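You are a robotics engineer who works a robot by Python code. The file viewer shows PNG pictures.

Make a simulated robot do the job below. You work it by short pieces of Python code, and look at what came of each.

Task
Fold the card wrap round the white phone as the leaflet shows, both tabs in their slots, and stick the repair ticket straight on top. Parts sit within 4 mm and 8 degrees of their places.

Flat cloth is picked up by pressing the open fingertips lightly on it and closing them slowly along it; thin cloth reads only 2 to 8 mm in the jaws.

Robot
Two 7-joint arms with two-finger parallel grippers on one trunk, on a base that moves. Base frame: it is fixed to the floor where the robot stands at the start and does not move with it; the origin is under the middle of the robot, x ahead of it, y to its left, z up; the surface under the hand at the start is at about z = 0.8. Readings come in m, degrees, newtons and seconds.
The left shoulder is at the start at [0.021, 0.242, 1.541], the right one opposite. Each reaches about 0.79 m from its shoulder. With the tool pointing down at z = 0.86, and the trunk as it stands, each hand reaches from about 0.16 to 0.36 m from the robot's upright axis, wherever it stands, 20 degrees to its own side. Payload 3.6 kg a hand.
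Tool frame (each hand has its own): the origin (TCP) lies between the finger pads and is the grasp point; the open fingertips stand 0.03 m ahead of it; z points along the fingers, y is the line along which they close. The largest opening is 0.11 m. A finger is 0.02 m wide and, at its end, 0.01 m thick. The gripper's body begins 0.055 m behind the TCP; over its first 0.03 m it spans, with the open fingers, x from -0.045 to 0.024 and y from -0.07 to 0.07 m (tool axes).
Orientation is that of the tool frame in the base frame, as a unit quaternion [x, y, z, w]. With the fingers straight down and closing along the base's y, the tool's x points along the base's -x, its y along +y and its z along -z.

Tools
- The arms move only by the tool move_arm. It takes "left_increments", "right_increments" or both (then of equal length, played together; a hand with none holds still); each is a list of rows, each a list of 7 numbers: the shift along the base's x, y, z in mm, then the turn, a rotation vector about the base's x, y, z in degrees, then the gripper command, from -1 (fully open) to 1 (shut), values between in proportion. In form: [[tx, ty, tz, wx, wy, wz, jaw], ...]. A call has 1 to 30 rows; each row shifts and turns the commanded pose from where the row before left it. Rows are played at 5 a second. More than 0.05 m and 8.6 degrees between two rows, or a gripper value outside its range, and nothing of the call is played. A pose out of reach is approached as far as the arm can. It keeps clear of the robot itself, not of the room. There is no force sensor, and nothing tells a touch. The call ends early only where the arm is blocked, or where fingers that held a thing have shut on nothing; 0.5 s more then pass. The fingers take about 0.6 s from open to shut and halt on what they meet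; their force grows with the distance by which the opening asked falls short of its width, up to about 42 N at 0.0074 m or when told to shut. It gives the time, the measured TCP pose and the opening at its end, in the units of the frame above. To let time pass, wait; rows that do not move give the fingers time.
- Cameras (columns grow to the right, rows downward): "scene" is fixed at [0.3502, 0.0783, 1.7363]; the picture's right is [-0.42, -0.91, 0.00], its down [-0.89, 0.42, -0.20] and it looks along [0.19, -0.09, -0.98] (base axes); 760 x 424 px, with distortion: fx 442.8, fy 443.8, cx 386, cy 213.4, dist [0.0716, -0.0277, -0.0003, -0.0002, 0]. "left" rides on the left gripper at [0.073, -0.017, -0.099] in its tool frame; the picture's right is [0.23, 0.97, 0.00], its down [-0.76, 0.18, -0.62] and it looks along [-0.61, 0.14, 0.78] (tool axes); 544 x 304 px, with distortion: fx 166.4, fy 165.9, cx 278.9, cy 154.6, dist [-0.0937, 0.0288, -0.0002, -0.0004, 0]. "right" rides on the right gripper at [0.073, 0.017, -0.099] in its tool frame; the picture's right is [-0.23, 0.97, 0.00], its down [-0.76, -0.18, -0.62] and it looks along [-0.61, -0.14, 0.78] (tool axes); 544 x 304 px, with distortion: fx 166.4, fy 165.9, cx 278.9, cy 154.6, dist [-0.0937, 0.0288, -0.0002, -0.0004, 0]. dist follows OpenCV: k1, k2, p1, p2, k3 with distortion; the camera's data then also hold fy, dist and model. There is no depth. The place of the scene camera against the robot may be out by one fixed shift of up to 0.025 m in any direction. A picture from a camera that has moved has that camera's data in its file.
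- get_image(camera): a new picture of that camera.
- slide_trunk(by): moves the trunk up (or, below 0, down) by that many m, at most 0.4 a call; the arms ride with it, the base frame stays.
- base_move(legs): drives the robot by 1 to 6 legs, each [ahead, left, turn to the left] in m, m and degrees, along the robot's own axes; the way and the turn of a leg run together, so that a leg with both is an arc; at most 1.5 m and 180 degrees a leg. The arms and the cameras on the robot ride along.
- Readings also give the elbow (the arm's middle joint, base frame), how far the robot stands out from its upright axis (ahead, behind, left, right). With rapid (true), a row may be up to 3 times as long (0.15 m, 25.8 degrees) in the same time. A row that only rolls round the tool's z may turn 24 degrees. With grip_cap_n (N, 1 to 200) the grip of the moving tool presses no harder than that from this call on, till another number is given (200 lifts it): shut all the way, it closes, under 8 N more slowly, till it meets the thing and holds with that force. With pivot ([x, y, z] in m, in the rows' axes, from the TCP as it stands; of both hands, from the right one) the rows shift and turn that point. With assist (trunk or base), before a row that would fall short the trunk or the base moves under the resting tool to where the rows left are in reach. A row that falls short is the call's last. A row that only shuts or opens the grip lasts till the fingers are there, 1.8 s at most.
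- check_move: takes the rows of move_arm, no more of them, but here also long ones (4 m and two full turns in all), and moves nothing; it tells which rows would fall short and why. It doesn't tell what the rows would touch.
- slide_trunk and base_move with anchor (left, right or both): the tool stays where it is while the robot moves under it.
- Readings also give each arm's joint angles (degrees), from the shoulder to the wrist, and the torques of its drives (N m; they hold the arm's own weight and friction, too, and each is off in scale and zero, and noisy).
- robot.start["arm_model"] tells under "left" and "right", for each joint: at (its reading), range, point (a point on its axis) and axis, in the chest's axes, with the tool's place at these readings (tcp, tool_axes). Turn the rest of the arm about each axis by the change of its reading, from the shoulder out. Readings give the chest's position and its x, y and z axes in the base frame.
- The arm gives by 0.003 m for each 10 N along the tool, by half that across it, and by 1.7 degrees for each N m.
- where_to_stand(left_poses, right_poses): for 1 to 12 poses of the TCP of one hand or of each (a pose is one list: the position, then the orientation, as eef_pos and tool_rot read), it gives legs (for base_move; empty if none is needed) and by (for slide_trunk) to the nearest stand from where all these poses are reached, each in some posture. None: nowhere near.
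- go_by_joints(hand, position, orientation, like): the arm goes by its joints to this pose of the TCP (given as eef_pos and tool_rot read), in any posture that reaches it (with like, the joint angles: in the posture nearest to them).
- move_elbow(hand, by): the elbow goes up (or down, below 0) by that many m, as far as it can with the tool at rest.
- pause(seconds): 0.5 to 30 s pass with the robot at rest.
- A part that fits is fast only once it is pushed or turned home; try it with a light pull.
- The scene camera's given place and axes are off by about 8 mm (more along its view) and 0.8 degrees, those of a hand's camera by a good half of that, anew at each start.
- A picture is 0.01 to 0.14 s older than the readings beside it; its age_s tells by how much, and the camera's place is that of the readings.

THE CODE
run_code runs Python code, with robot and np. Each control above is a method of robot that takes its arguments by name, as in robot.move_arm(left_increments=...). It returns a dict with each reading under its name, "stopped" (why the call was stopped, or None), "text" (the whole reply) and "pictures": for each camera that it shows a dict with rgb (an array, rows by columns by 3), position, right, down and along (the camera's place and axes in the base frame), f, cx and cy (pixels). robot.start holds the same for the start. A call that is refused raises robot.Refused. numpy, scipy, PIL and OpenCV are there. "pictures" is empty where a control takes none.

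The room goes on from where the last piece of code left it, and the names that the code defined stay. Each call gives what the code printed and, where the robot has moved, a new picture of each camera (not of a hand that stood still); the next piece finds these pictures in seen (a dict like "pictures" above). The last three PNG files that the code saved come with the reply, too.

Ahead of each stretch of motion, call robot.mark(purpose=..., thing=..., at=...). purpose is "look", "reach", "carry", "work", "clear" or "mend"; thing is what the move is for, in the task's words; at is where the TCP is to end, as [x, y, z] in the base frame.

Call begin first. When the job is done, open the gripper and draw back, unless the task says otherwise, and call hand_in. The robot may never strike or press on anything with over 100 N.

Request:
begin()

```text
The code runs in /workdir/runs/start0.
t: 0.0
left_eef_pos: [0.39, 0.1311, 1.0838]
left_tool_rot: [0.0, 1.0, 0.0, 0.0]
left_grip_width: 0.1095
left_joint angles: [12.1, -4.1, -15.6, 89.2, 44.6, -127.3, 61.2]
left_joint torques: [9.75, -2.11, 0.03, 6.12, -0.06, 0.16, 0.06]
left_elbow: [0.1119, 0.2121, 1.2446]
right_eef_pos: [0.3604, -0.1978, 1.011]
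right_tool_rot: [0.0, 1.0, 0.0, 0.0]
right_grip_width: 0.1104
right_joint angles: [44.1, 35.2, -88.5, 84.8, 72.9, -74.7, 79.3]
right_joint torques: [11.97, 1.65, 5.62, 4.34, 0.11, 0.01, 0.03]
right_elbow: [0.2075, -0.3984, 1.3457]
trunk travel left (down, up): [-0.654, 0.109]
robot x, y, heading: [0.0013, 0.0007, 0.1]
stands out: [0.448, 0.271, 0.299, 0.465]
chest position: [0.0011, 0.0003, 1.541]
chest axes: [[1.0, 0.0, -0.0031], [0.0, 1.0, 0.0001], [0.0031, -0.0001, 1.0]]
at 0 s; pictures: scene, right, left
```

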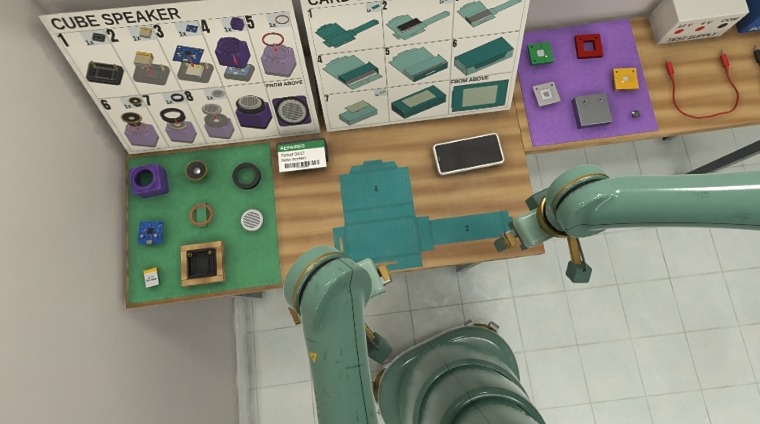

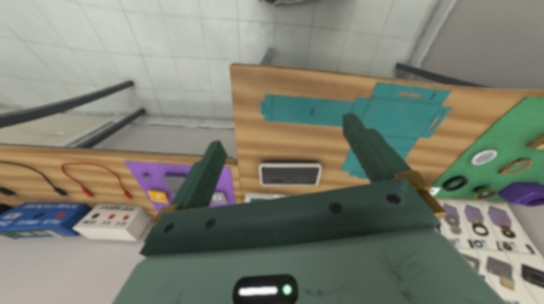

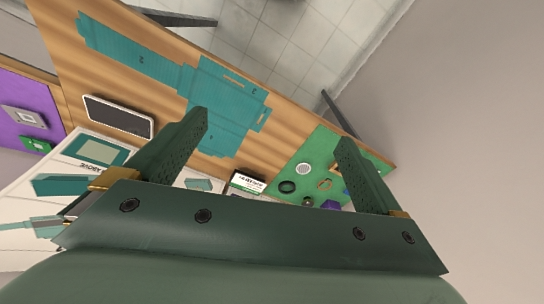

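```python
import cv2
from PIL import Image
print(robot.start.keys())
print(robot.start['arm_model'])
P=robot.start['pictures']
for k in P: print(k,{a:b for a,b in P[k].items() if a!='rgb'})
def crop(img,x0,y0,x1,y1,s,name):
    c=img[y0:y1,x0:x1]
    c=cv2.resize(c,None,fx=s,fy=s,interpolation=cv2.INTER_CUBIC)
    Image.fromarray(c).save(name)
im=P['scene']['rgb']
crop(im,290,0,540,140,6,'a.png')
crop(im,260,120,560,290,5,'b.png')
```

```text
dict_keys(['stopped', 'text', 't', 'left_eef_pos', 'left_tool_rot', 'left_grip_width', 'left_joint angles', 'left_joint torques', 'left_elbow', 'right_eef_pos', 'right_tool_rot', 'right_grip_width', 'right_joint angles', 'right_joint torques', 'right_elbow', 'trunk travel left (down, up)', 'robot x, y, heading', 'stands out', 'chest position', 'chest axes', 'pictures', 'arm_model'])
{'left': {'at': [12.1, -4.15, -15.55, 89.19, 44.56, -127.32, 61.2], 'range': [[-66.0, 170.0], [-23.0, 147.0], [-147.0, 147.0], [2.0, 144.0], [-164.0, 164.0], [-164.0, 164.0], [-172.0, 172.0]], 'point': [[0.0195, 0.1738, 0.0002], [0.0195, 0.2418, 0.0002], [0.0391, 0.2351, -0.091], [0.1122, 0.2115, -0.2976], [0.2046, 0.1847, -0.307], [0.3888, 0.1322, -0.2664], [0.389, 0.1322, -0.3214]], 'axis': [[0.0, -1.0, 0.0001], [0.9777, 0.0, 0.2099], [-0.2094, 0.0724, 0.9752], [-0.2767, -0.9609, 0.0119], [-0.9407, 0.2684, -0.2073], [-0.7604, -0.417, 0.498], [-0.003, 0.0002, 1.0]], 'slides': [False, False, False, False, False, False, False], 'tcp': [0.3894, 0.1321, -0.4564], 'tool_axes': [[-1.0, 0.0001, -0.003], [0.0001, 1.0, -0.0002], [0.003, -0.0002, -1.0]]}, 'right': {'at': [44.11, 35.21, -88.48, 84.81, 72.94, -74.72, 79.27], 'range': [[-66.0, 170.0], [-23.0, 147.0], [-147.0, 147.0], [2.0, 144.0], [-164.0, 164.0], [-164.0, 164.0], [-172.0, 172.0]], 'point': [[0.0195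, -0.1736, 0.0003], [0.0195, -0.2416, 0.0003], [0.0727, -0.2956, -0.0546], [0.2093, -0.3977, -0.1942], [0.268, -0.3464, -0.2514], [0.3601, -0.1973, -0.3388], [0.3602, -0.1973, -0.3938]], 'axis': [[0.0, -1.0, 0.0001], [-0.7177, -0.0001, -0.6963], [0.569, -0.5766, -0.5864], [0.7069, -0.0216, 0.707], [0.4701, 0.7613, -0.4467], [0.8522, -0.1612, -0.4977], [0.0028, -0.0003, -1.0]], 'slides': [False, False, False, False, False, False, False], 'tcp': [0.3606, -0.1974, -0.5288], 'tool_axes': [[-1.0, -0.0001, -0.0028], [-0.0001, 1.0, -0.0003], [0.0028, -0.0003, -1.0]]}}
scene {'position': array([0.3502, 0.0783, 1.7363]), 'right': array([-0.4243, -0.9055,  0.    ]), 'down': array([-0.8864,  0.4153, -0.2044]), 'along': array([ 0.1851, -0.0867, -0.9789]), 'f': 442.8, 'cx': 386.0, 'cy': 213.4, 'fy': 443.8, 'dist': array([ 0.0716, -0.0277, -0.0003, -0.0002,  0.    ]), 'model': 'radial', 'age_s': 0.03}
right {'position': array([ 0.2873, -0.1806,  1.1101]), 'right': array([ 0.2285,  0.9736, -0.0012]), 'down': array([ 0.7618, -0.178 ,  0.6228]), 'along': array([ 0.6061, -0.1431, -0.7824]), 'f': 166.4, 'cx': 278.9, 'cy': 154.6, 'fy': 165.9, 'dist': array([-0.0937,  0.0288, -0.0002, -0.0004,  0.    ]), 'model': 'radial', 'age_s': 0.036}
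left {'position': array([0.3156, 0.1138, 1.1805]), 'right': array([-2.280e-01,  9.737e-01, -5.000e-04]), 'down': array([0.7624, 0.1788, 0.6219]), 'along': array([ 0.6056,  0.1414, -0.7831]), 'f': 166.4, 'cx': 278.9, 'cy': 154.6, 'fy': 165.9, 'dist': array([-0.0937,  0.0288, -0.0002, -0.0004,  0.    ]), 'model': 'radial', 'age_s': 0.044}
at 0 s; pictures: a.png, b.png
```

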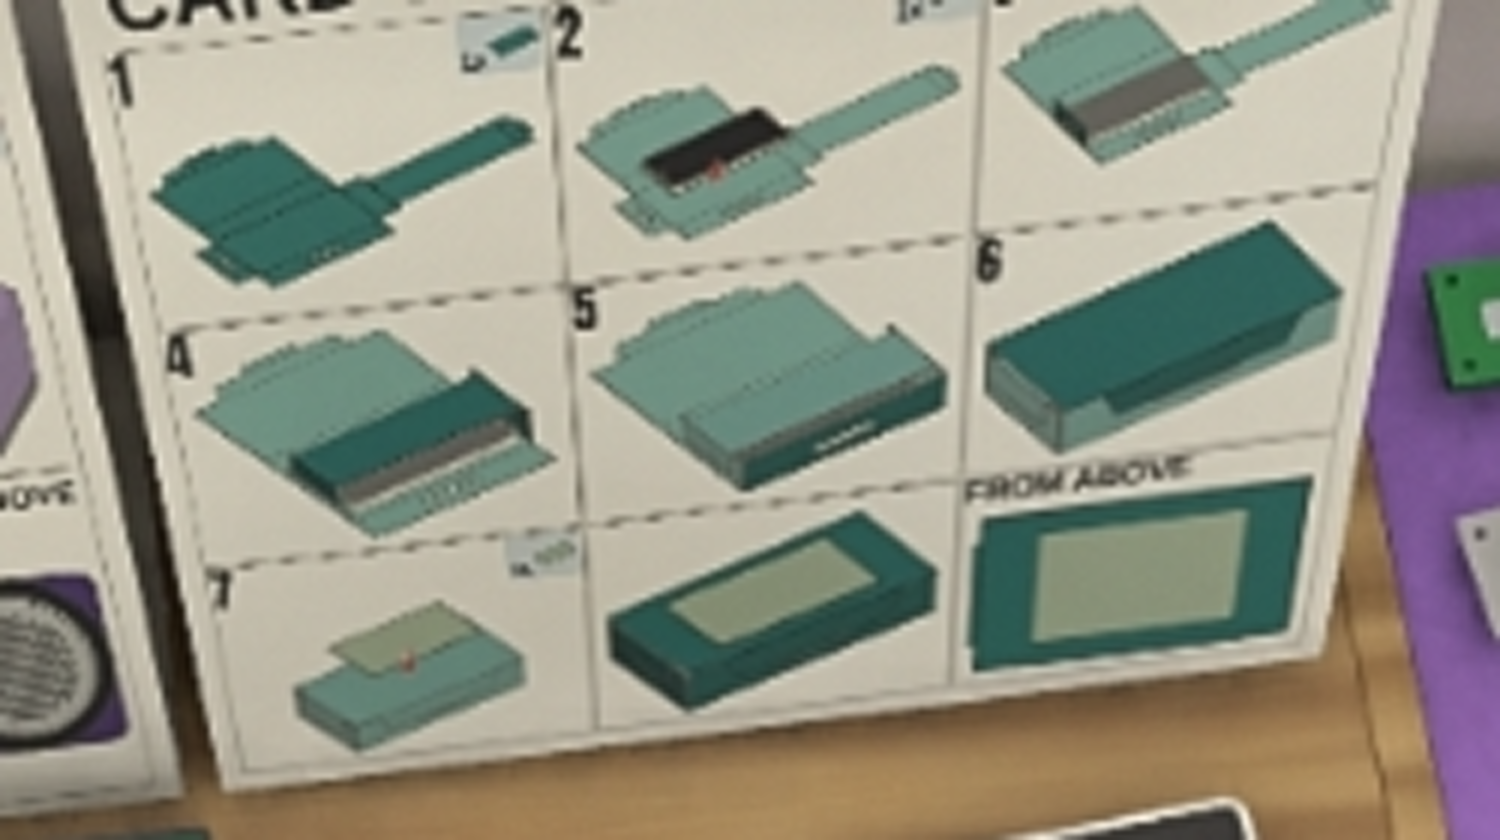

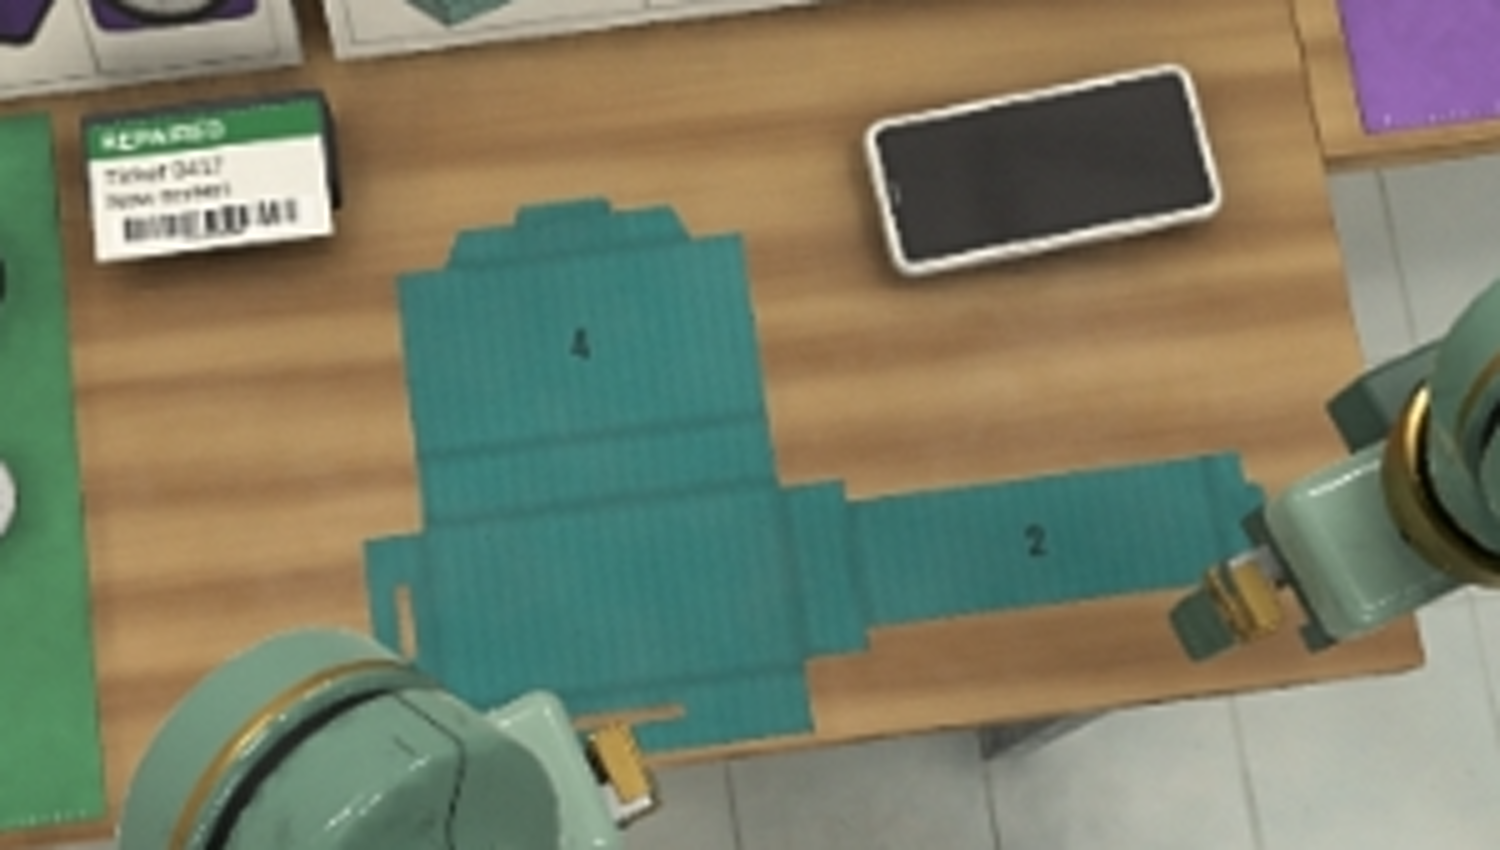

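```python
from scipy.spatial.transform import Rotation as Rot
np.set_printoptions(precision=4,suppress=True,linewidth=160)
def camR(c): return np.array([c['right'],c['down'],c['along']],float)
def camK(c): return np.array([[c['f'],0,c['cx']],[0,c['fy'],c['cy']],[0,0,1.]])
def proj(c,X):
    X=np.asarray(X,float).reshape(-1,3)
    Y=(X-c['position'])@camR(c).T
    x=Y[:,0]/Y[:,2];y=Y[:,1]/Y[:,2]
    k1,k2,p1,p2,k3=c['dist'];r2=x*x+y*y
    g=1+k1*r2+k2*r2**2+k3*r2**3
    xd=x*g+2*p1*x*y+p2*(r2+2*x*x); yd=y*g+p1*(r2+2*y*y)+2*p2*x*y
    u=np.stack([c['f']*xd+c['cx'],c['fy']*yd+c['cy']],1)
    u[Y[:,2]<=0]=-1e4
    return u
def ray(c,uv):
    uv=np.asarray(uv,float).reshape(-1,1,2)
    n=cv2.undistortPointsIter(uv,camK(c),np.array(c['dist'],float),None,None,(cv2.TERM_CRITERIA_COUNT|cv2.TERM_CRITERIA_EPS,100,1e-9)).reshape(-1,2)
    d=np.c_[n,np.ones(len(n))]@camR(c)
    return d/np.linalg.norm(d,axis=1)[:,None]
def bp(c,uv,z):
    d=ray(c,uv); t=(z-c['position'][2])/d[:,2]
    return c['position']+d*t[:,None]
def tri(obs):
    A=np.zeros((3,3));b=np.zeros(3)
    for c,uv in obs:
        d=ray(c,uv)[0];M=np.eye(3)-np.outer(d,d);A+=M;b+=M@c['position']
    X=np.linalg.solve(A,b)
    return X,[np.round(proj(c,X)[0]-uv,1) for c,uv in obs]
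def ortho(c,O,ex,ey,w,h,res):
    # O top-left corner 3D ; ex,ey picture right and down
    jj,ii=np.meshgrid(np.arange(int(w/res)),np.arange(int(h/res)))
    X=np.array(O)+jj[...,None]*res*np.array(ex)+ii[...,None]*res*np.array(ey)
    u=proj(c,X.reshape(-1,3)).reshape(*jj.shape,2).astype(np.float32)
    return cv2.remap(c['rgb'],u[...,0],u[...,1],cv2.INTER_CUBIC)
ims=[robot.get_image(camera='scene') for i in range(4)]
print(ims[0].keys())
arr=[i['pictures']['scene']['rgb'].astype(float) for i in ims]
print(np.std(arr[0]-arr[1]))
crop(P['left']['rgb'],50,0,330,210,5,'a.png')
crop(P['right']['rgb'],220,50,500,220,5,'b.png')
```

```text
dict_keys(['stopped', 'text', 'taken', 'pictures'])
1.0950273784170874
at 0 s; pictures: a.png, b.png
```

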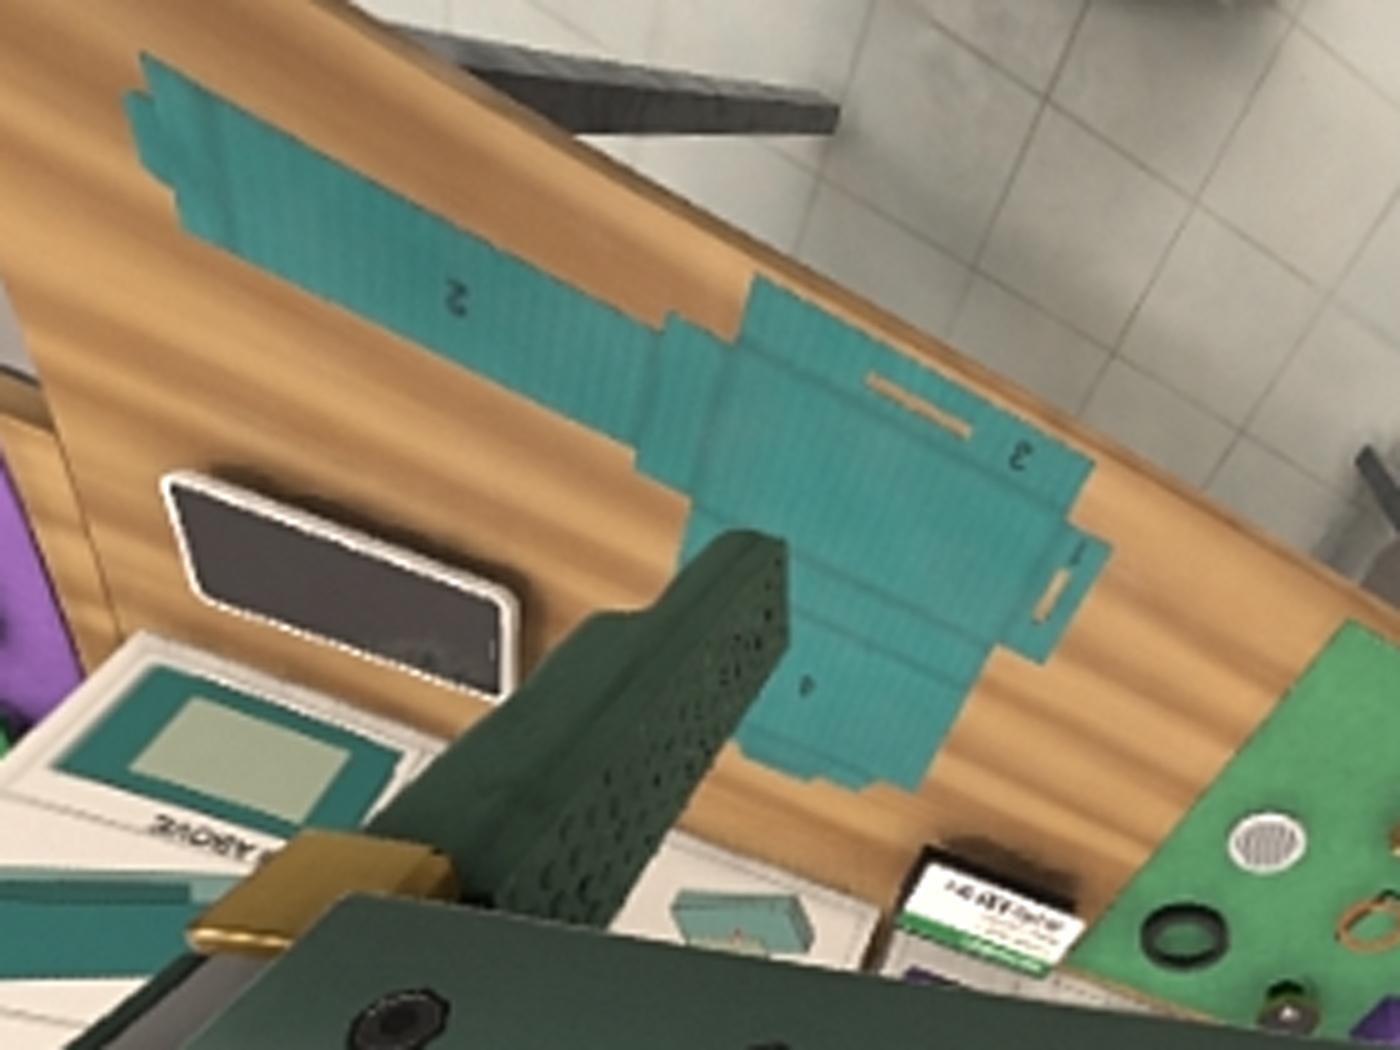

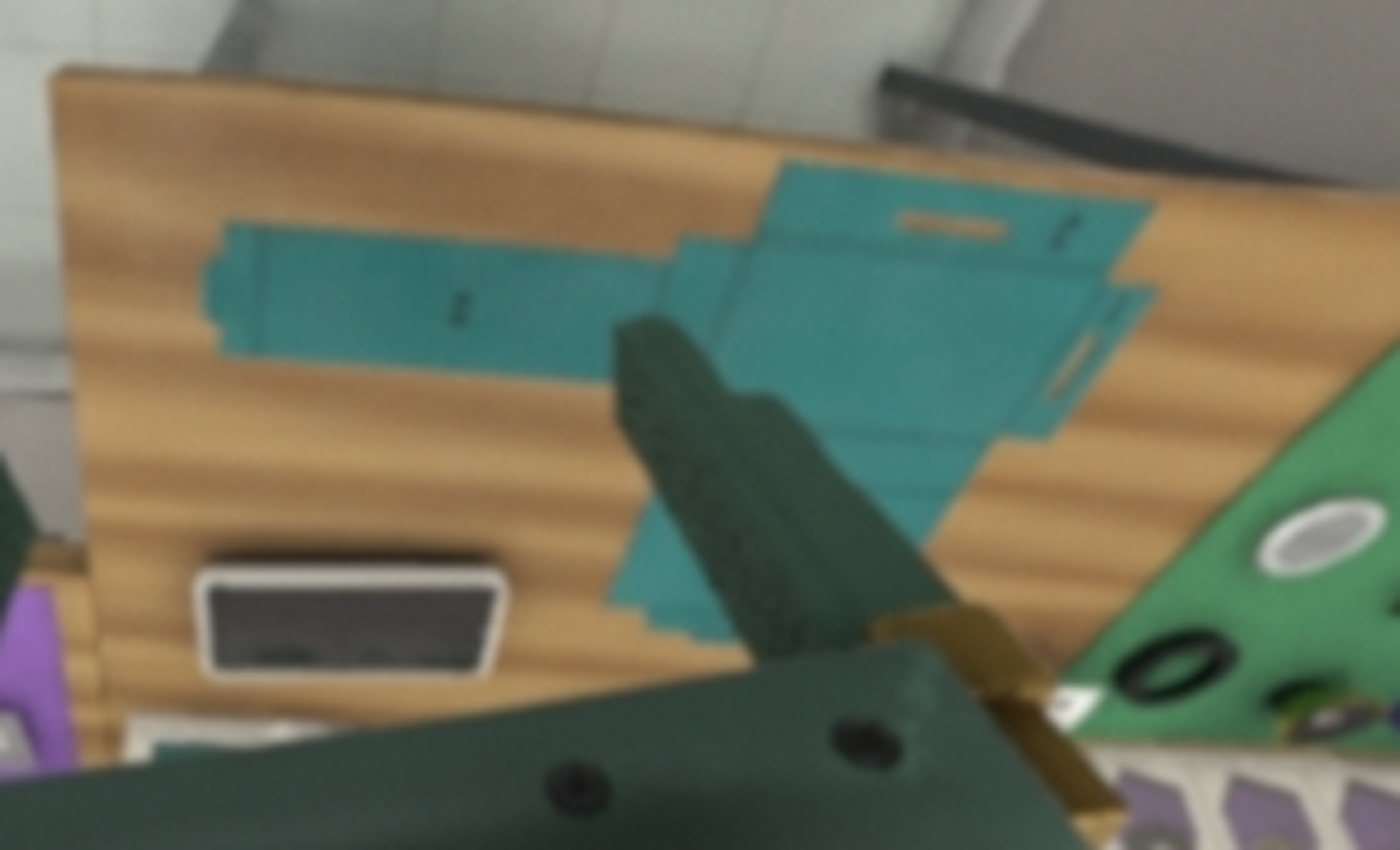

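```python
S0=dict(P['scene']);L0=P['left'];R0=P['right']
S0['rgb']=np.clip(np.mean(arr,0)+.5,0,255).astype(np.uint8)
def un(x0,y0,s): return lambda u,v:np.array([x0+(u+.5)/s-.5,y0+(v+.5)/s-.5])
s=un(260,120,5);l=un(50,0,5);r=un(220,50,5)
pts={
'w3_r':[(S0,s(815,730)),(L0,l(757,272)),(R0,r(785,160))],
'w3_l':[(L0,l(1096,462)),(R0,r(1160,204))],
'w1_far':[(S0,s(363,541)),(L0,l(1044,665)),(R0,r(1050,439))],
'w1_near':[(L0,l(1113,546)),(R0,r(1160,288))],
'w2_near':[(S0,s(869,650)),(L0,l(670,311)),(R0,r(680,236))],
'w2_far':[(S0,s(843,480)),(L0,l(634,467))],
'strap_far':[(S0,s(1238,452)),(L0,l(182,230)),(R0,r(220,354))],
'strap_near':[(L0,l(141,50)),(R0,r(226,222))],
'lid_l':[(S0,s(397,275)),(L0,l(919,793))],
'lid_r':[(S0,s(742,233)),(R0,r(605,602))],
'tablecorner':[(S0,s(1424,662)),(R0,r(50,76))],
}
for k,o in pts.items():
    print(k,tri(o),[bp(c,uv,0.8)[0][:2] for c,uv in o])
```

```text
w3_r (array([ 0.3932, -0.0281,  0.8092]), [array([ 0.8, -0.7]), array([0.2, 2.5]), array([ 1. , -3.2])]) [array([ 0.3931, -0.0269]), array([ 0.3905, -0.0318]), array([ 0.4019, -0.0247])]
w3_l (array([0.4408, 0.1178, 0.8058]), [array([-0.8,  2. ]), array([ 0.9, -2.6])]) [array([0.4379, 0.1187]), array([0.4489, 0.1239])]
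w1_far (array([0.5482, 0.112 , 0.8058]), [array([ 0.1, -0.9]), array([-0.4,  0.6]), array([ 0.8, -1.6])]) [array([0.5477, 0.1131]), array([0.5496, 0.1126]), array([0.5576, 0.1172])]
w1_near (array([0.4789, 0.1335, 0.8042]), [array([-0.7,  1.7]), array([ 0.7, -2.3])]) [array([0.476 , 0.1346]), array([0.4867, 0.1386])]
w2_near (array([ 0.4141, -0.0641,  0.8092]), [array([ 1. , -1.1]), array([0.3, 1.9]), array([ 1.1, -2.8])]) [array([ 0.4137, -0.0625]), array([ 0.4128, -0.0688]), array([ 0.4232, -0.0624])]
w2_far (array([ 0.4809, -0.0839,  0.8131]), [array([0.8, 0.4]), array([0.6, 0.7])]) [array([ 0.4842, -0.085 ]), array([ 0.4853, -0.0922])]
strap_far (array([ 0.4215, -0.2404,  0.8194]), [array([ 1.3, -0.5]), array([0.5, 1.3]), array([ 1.1, -1.3])]) [array([ 0.4233, -0.244 ]), array([ 0.4251, -0.2592]), array([ 0.4327, -0.2473])]
strap_near (array([ 0.3709, -0.2259,  0.8186]), [array([0.3, 2.9]), array([-0.1, -2.4])]) [array([ 0.3697, -0.2414]), array([ 0.3806, -0.2298])]
lid_l (array([0.6477, 0.0532, 0.8072]), [array([-0.5,  0.1]), array([-0.3, -0.1])]) [array([0.6497, 0.052 ]), array([0.6544, 0.0531])]
lid_r (array([ 0.6012, -0.0937,  0.8108]), [array([ 0.6, -0.9]), array([ 0.7, -0.6])]) [array([ 0.6028, -0.0936]), array([ 0.6143, -0.0923])]
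tablecorner (array([ 0.3133, -0.2628,  0.8294]), [array([ 0.8, -1. ]), array([ 1.2, -1.3])]) [array([ 0.3109, -0.2712]), array([ 0.3174, -0.2743])]
at 0 s; pictures: none, as the robot has not moved
```

```python
th=np.radians(-17.7)
ev=np.array([np.cos(th),np.sin(th),0]);eu=np.array([np.sin(th),-np.cos(th),0]) # eu right, ev away
ez=np.array([0,0,1.])
C0=np.array([0.48,0.027,0.801])
def grid(img,x0,y1,res,step=0.02):
    img=img.copy();h,w=img.shape[:2]
    for x in np.arange(np.ceil(x0/step-1e-6)*step,x0+w*res,step):
        j=int(round((x-x0)/res));cv2.line(img,(j,0),(j,12),(255,255,0),1);cv2.putText(img,'%d'%round(x*1000),(j-12,24),0,0.4,(255,255,0),1)
        for y in np.arange(np.floor(y1/step+1e-6)*step,y1-h*res,-step):
            i=int(round((y1-y)/res));cv2.circle(img,(j,i),1,(255,255,0),-1)
    for y in np.arange(np.floor(y1/step+1e-6)*step,y1-h*res,-step):
        i=int(round((y1-y)/res));cv2.putText(img,'%d'%round(y*1000),(2,i+4),0,0.4,(255,255,0),1)
    return img
def top(c,x0,x1,y0,y1,res,name=None,z=None,step=0.02):
    O=C0+x0*eu+y1*ev
    if z is not None:O[2]=z
    im=grid(ortho(c,O,eu,-ev,x1-x0,y1-y0,res),x0,y1,res,step)
    if name:Image.fromarray(im).save(name)
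    return im
top(S0,-0.24,0.36,-0.12,0.26,0.0004,'a.png');top(L0,-0.24,0.36,-0.12,0.26,0.0004,'b.png');top(R0,-0.24,0.36,-0.12,0.26,0.0004,'c.png');
```

```text
at 0 s; pictures: a.png, b.png, c.png
```

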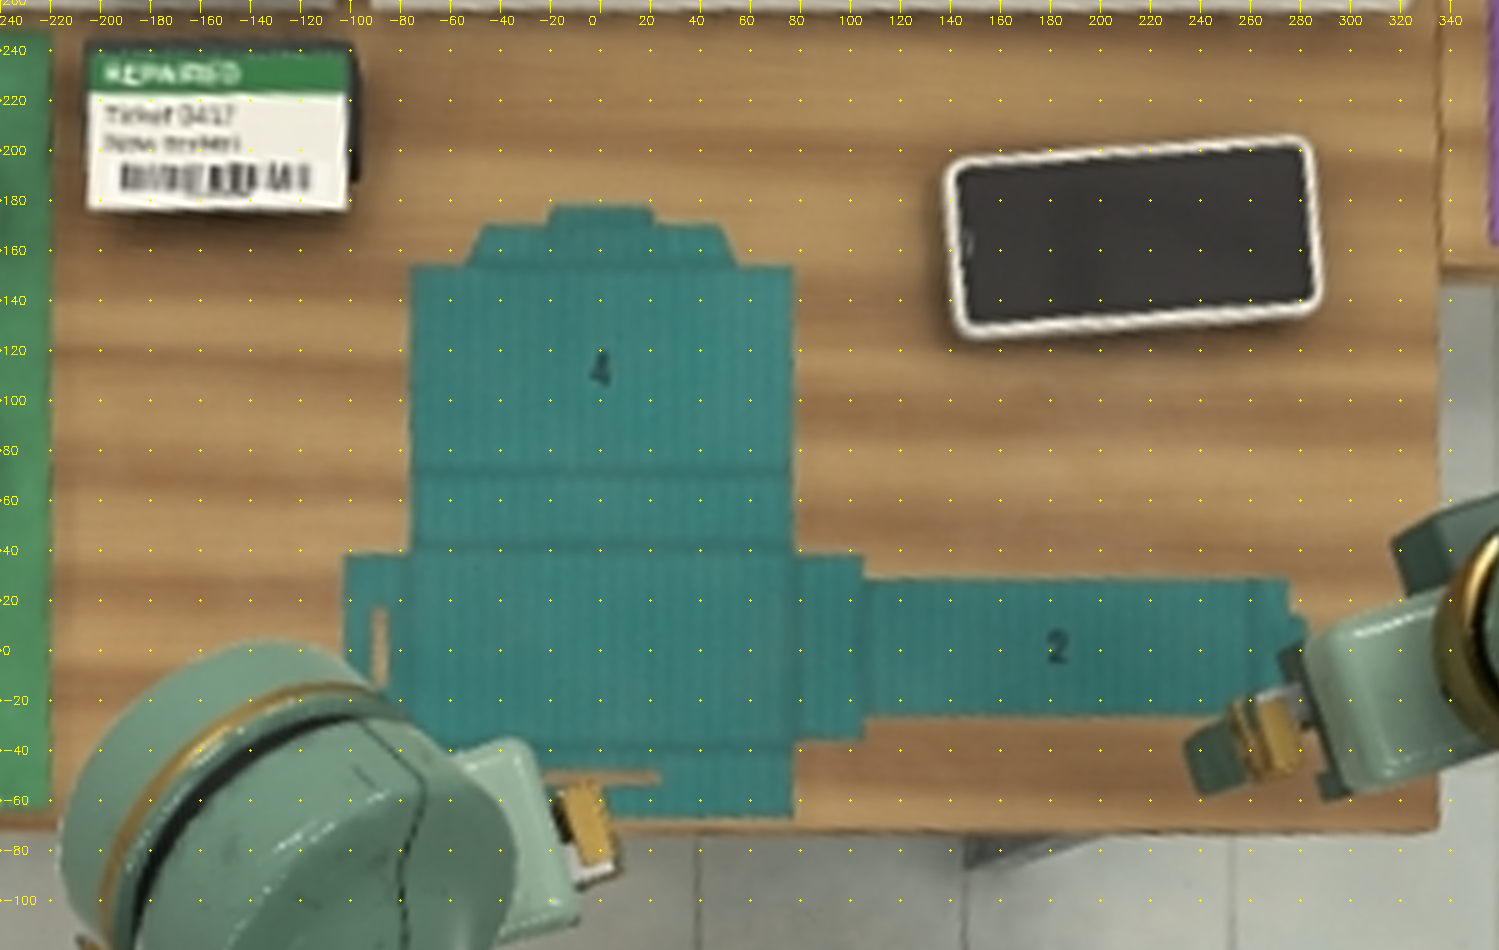

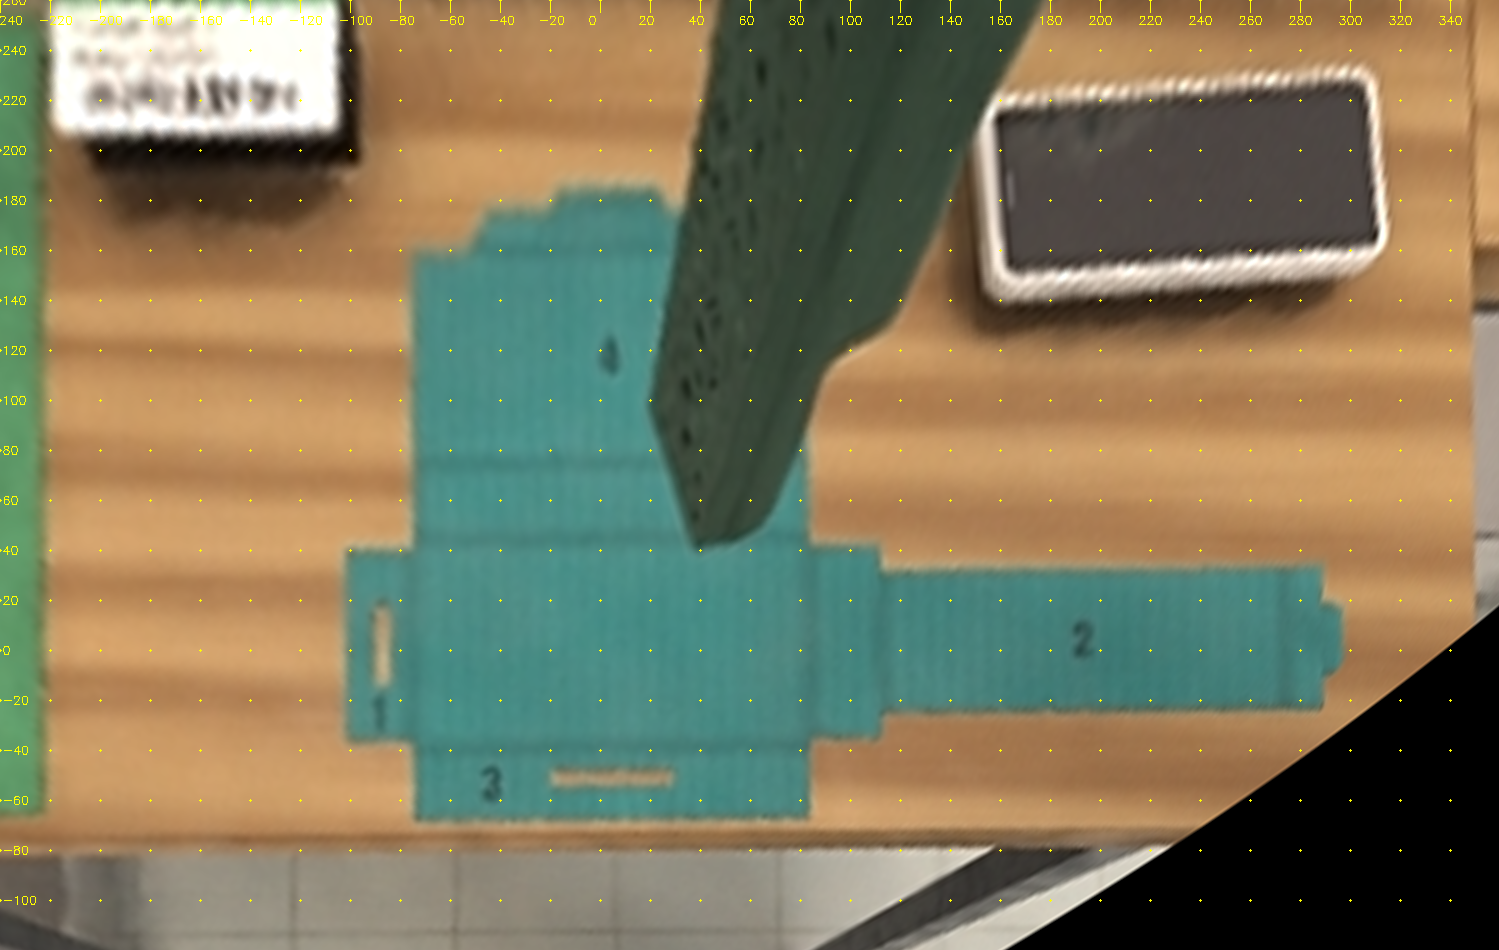

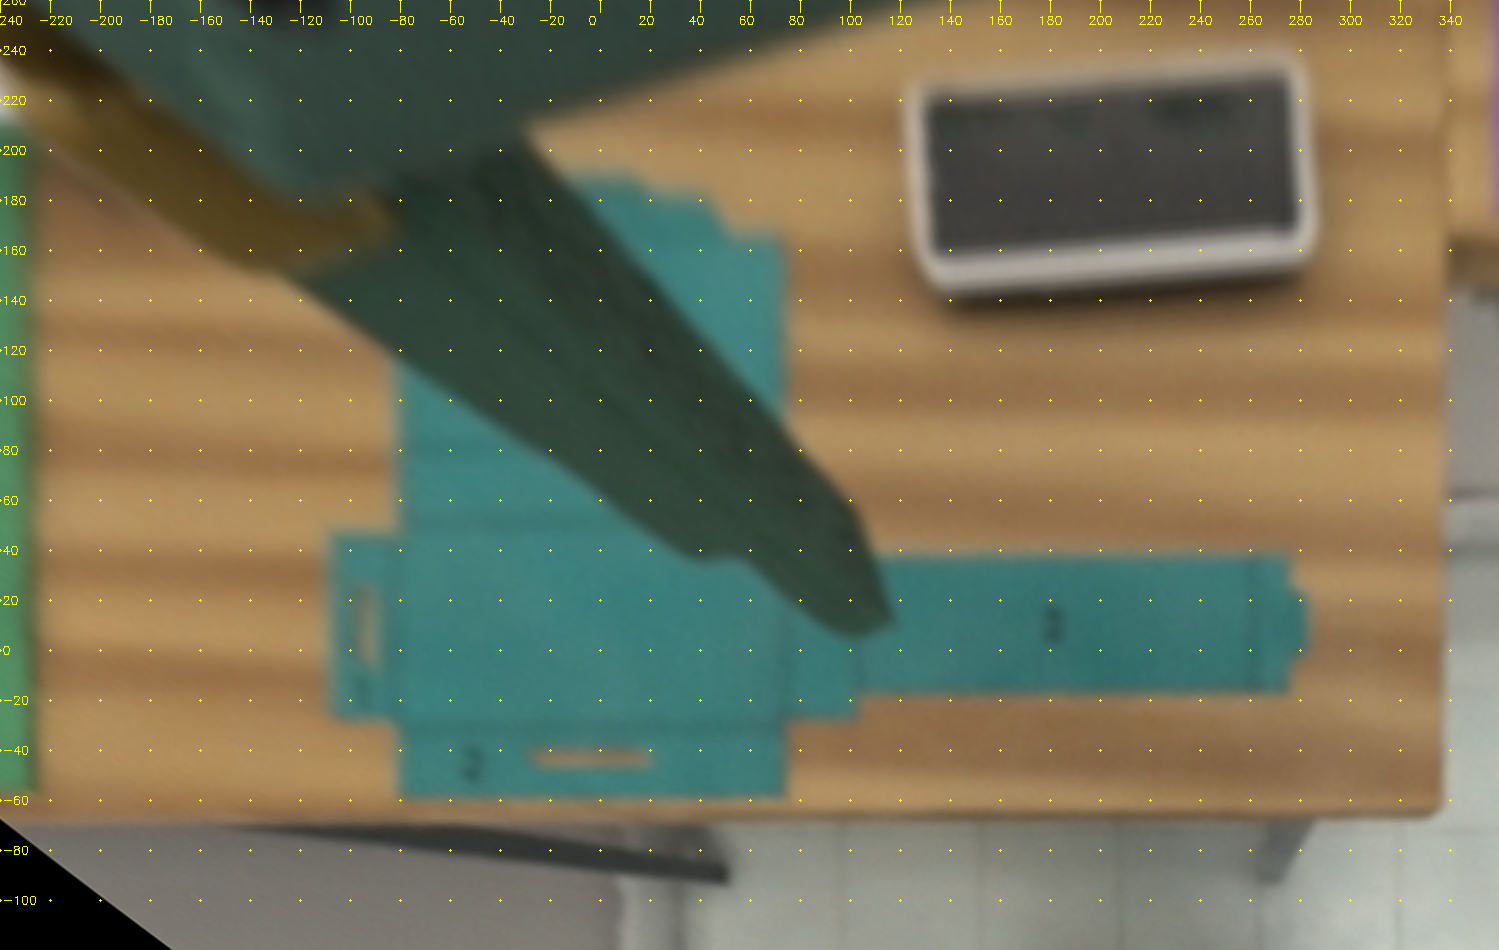

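```python
def avg(cam,n=6):
    ps=[robot.get_image(camera=cam)['pictures'][cam] for i in range(n)]
    c=dict(ps[-1]);c['rgb']=np.clip(np.mean([p['rgb'].astype(float) for p in ps],0)+.5,0,255).astype(np.uint8)
    return c
L0=avg('left');R0=avg('right')
crop(L0['rgb'],90,90,450,260,4,'a.png')
a=un(290,0,6)
src=np.float32([a(125,52),a(1378,183),a(1322,655),a(222,793)])
src=np.float32([a(170,333),a(1378,183),a(1303,642),a(243,770)])
dst=np.float32([[20,340],[1460,340],[1460,1000],[20,1000]])
H=cv2.getPerspectiveTransform(src,dst)
w=cv2.warpPerspective(S0['rgb'],H,(1480,1020),flags=cv2.INTER_LANCZOS4)
Image.fromarray(w).save('b.png')
crop(S0['rgb'],260,140,640,424,4,'c.png')
```

```text
at 0 s; pictures: a.png, b.png, c.png
```

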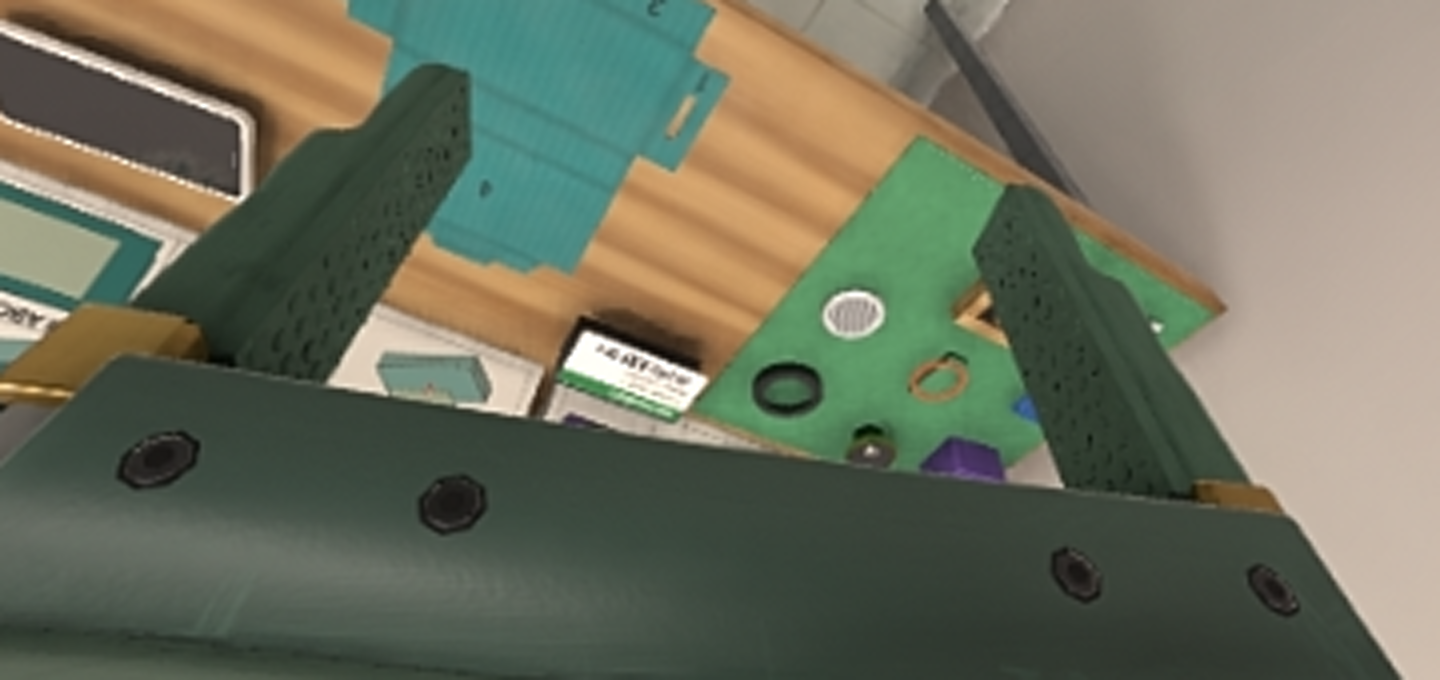

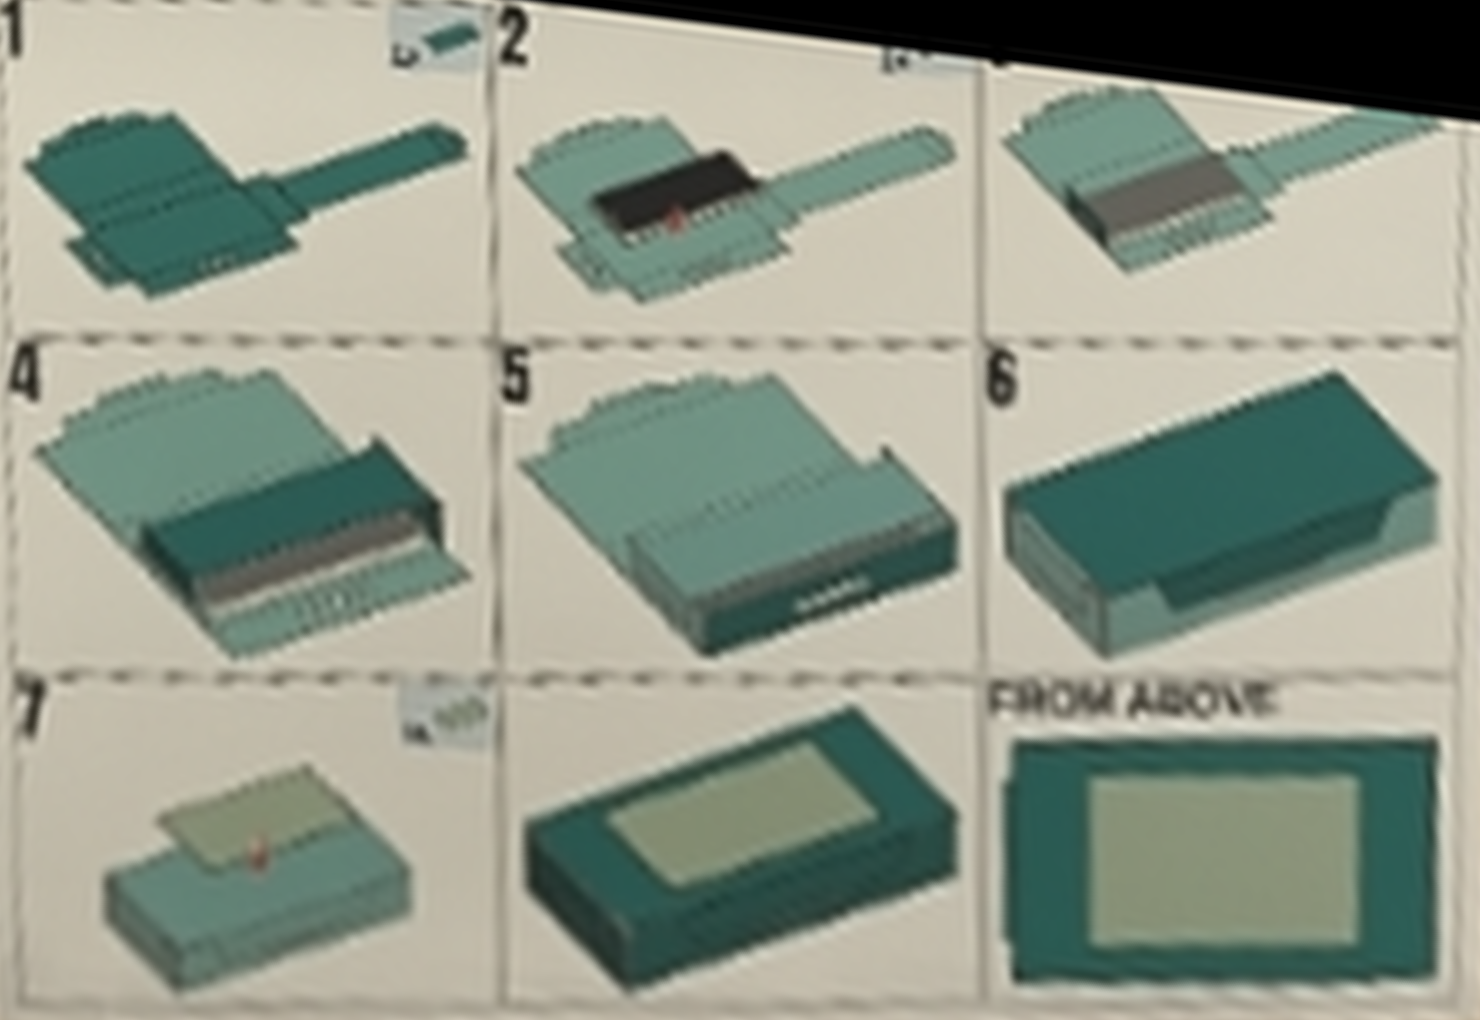

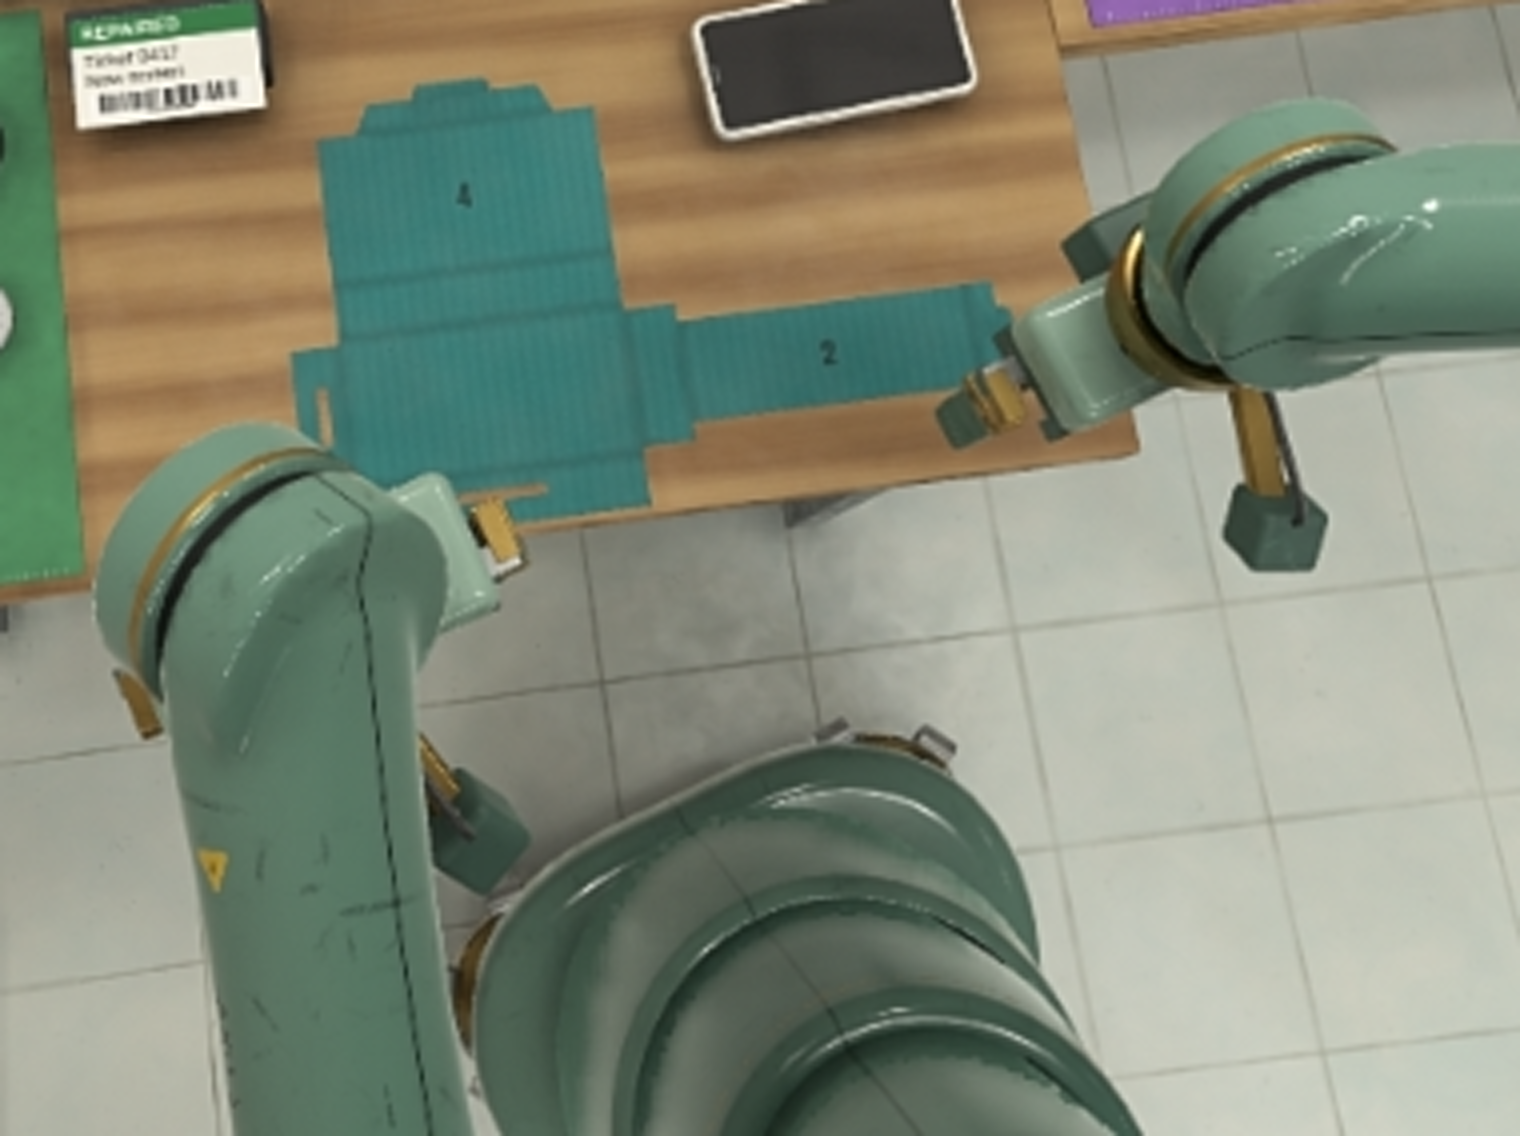

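```python
st=robot.start
def toolR(st,h): return Rot.from_quat(st[h+'_tool_rot']).as_matrix()
Rl=toolR(st,'left');pl=np.array(st['left_eef_pos'])
O=pl+Rl@np.array([0.01,-0.09,0.04])
im=ortho(L0,O,Rl[:,1],-Rl[:,2],0.18,0.10,0.000125)
Image.fromarray(grid(im,-0.09,0.04,0.000125,0.01)).save('a.png')
f=un(90,90,4)
for uv in [(469,72),(470,154),(1008,186),(974,250)]:
    d=ray(L0,f(*uv))[0]@Rl;o=(L0['position']-pl)@Rl
    print(o,o+d*(0.03-o[2])/d[2])
# phone & ticket
def o2w(j,i,x0=-0.24,y1=0.26,res=0.0004): return C0+(x0+j*res)*eu+(y1-i*res)*ev
def W(X): X=np.asarray(X)-C0;return np.array([X@eu,X@ev,X[2]])*1000
for nm,o in {'ph_nr':[(S0,(1322,312)),(L0,(1388,246)),(R0,(1314,242))],'ph_fr':[(S0,(1310,133)),(L0,(1375,66)),(R0,(1305,55))],'tk_l':[(S0,(86,210)),(L0,(54,136))],'tk_r':[(S0,(349,210)),(L0,(338,134))]}.items():
    X,e=tri([(c,proj(c,o2w(*p))[0]) for c,p in o]);print(nm,W(X),e)
AM=st['arm_model']
def fk(h,q):
    m=AM[h];R=np.eye(3);t=np.zeros(3);pts=[];axs=[]
    for i in range(7):
        p=np.array(m['point'][i]);a=np.array(m['axis'][i]);a=a/np.linalg.norm(a)
        pts.append(R@p+t);axs.append(R@a)
        Ri=Rot.from_rotvec(a*np.radians(q[i]-m['at'][i])).as_matrix()
        t=t+R@(p-Ri@p);R=R@Ri
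    return R@np.array(m['tcp'])+t,R@np.array(m['tool_axes']).T,np.array(pts),np.array(axs)
def ik(h,p,Rt,q0,cp,cR,it=60):
    p=cR.T@(np.array(p)-cp);Rt=cR.T@Rt;q=np.array(q0,float);rg=np.array(AM[h]['range'])
    for k in range(it):
        x,R,pts,axs=fk(h,q)
        e=np.r_[p-x,0.3*Rot.from_matrix(Rt@R.T).as_rotvec()]
        if np.linalg.norm(e)<1e-4 and k>5:break
        J=np.r_[np.cross(axs,x-pts).T,0.3*axs.T]
        Ji=J.T@np.linalg.inv(J@J.T+1e-4*np.eye(6))
        n=(q-rg.mean(1))/(rg[:,1]-rg[:,0])*2
        dq=Ji@e+(np.eye(7)-Ji@J)@(-0.05*n**3)
        dq*=min(1,0.2/np.abs(dq).max())
        q=np.clip(q+np.degrees(dq),rg[:,0],rg[:,1])
    return q,np.linalg.norm(e)
def Bv(v): return v[0]*eu+v[1]*ev+v[2]*ez
def Bp(w): return C0+Bv(np.asarray(w,float)/1000)
def mkR(z,x):
    z=Bv(z);z=z/np.linalg.norm(z);x=Bv(x);x=x-z*(x@z);x/=np.linalg.norm(x)
    return np.c_[x,np.cross(z,x),z]
def pose(w,R): return list(Bp(w))+list(Rot.from_matrix(R).as_quat())
dn=[0,0,-1]
print(robot.where_to_stand(left_poses=[pose([-100,0,35],mkR(dn,[-1,0,0])),pose([-150,160,40],mkR([0,1,-.7],[0,0,1])),pose([0,170,35],mkR(dn,[0,-1,0]))],right_poses=[pose([230,165,45],mkR(dn,[1,0,0])),pose([20,0,35],mkR(dn,[1,0,0])),pose([250,0,35],mkR(dn,[1,0,0]))])['text'])
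```

```text
[ 0.0744 -0.0173 -0.0967] [ 0.0105 -0.0623  0.03  ]
[ 0.0744 -0.0173 -0.0967] [-0.009  -0.0625  0.03  ]
[ 0.0744 -0.0173 -0.0967] [0.0102 0.056  0.03  ]
[ 0.0744 -0.0173 -0.0967] [-0.0086  0.0561  0.03  ]
ph_nr [278.9922 125.1036  39.6082] [array([ 1.2, -0.9]), array([-0.1, -0.2]), array([ 1.3, -0.5])]
ph_fr [276.2236 193.8877  36.4651] [array([ 1.7, -0.5]), array([0.5, 0.3]), array([ 1.1, -0.4])]
tk_l [-196.8271  161.2497   43.4056] [array([-0.2,  0.1]), array([-0.1, -0. ])]
tk_r [-96.2617 161.0914  44.1685] [array([-0.1,  0. ]), array([-0.1, -0. ])]
legs: [[0.0, 0.0, -15.0]]
by: -0.6
at 0 s; pictures: scene, a.png
```

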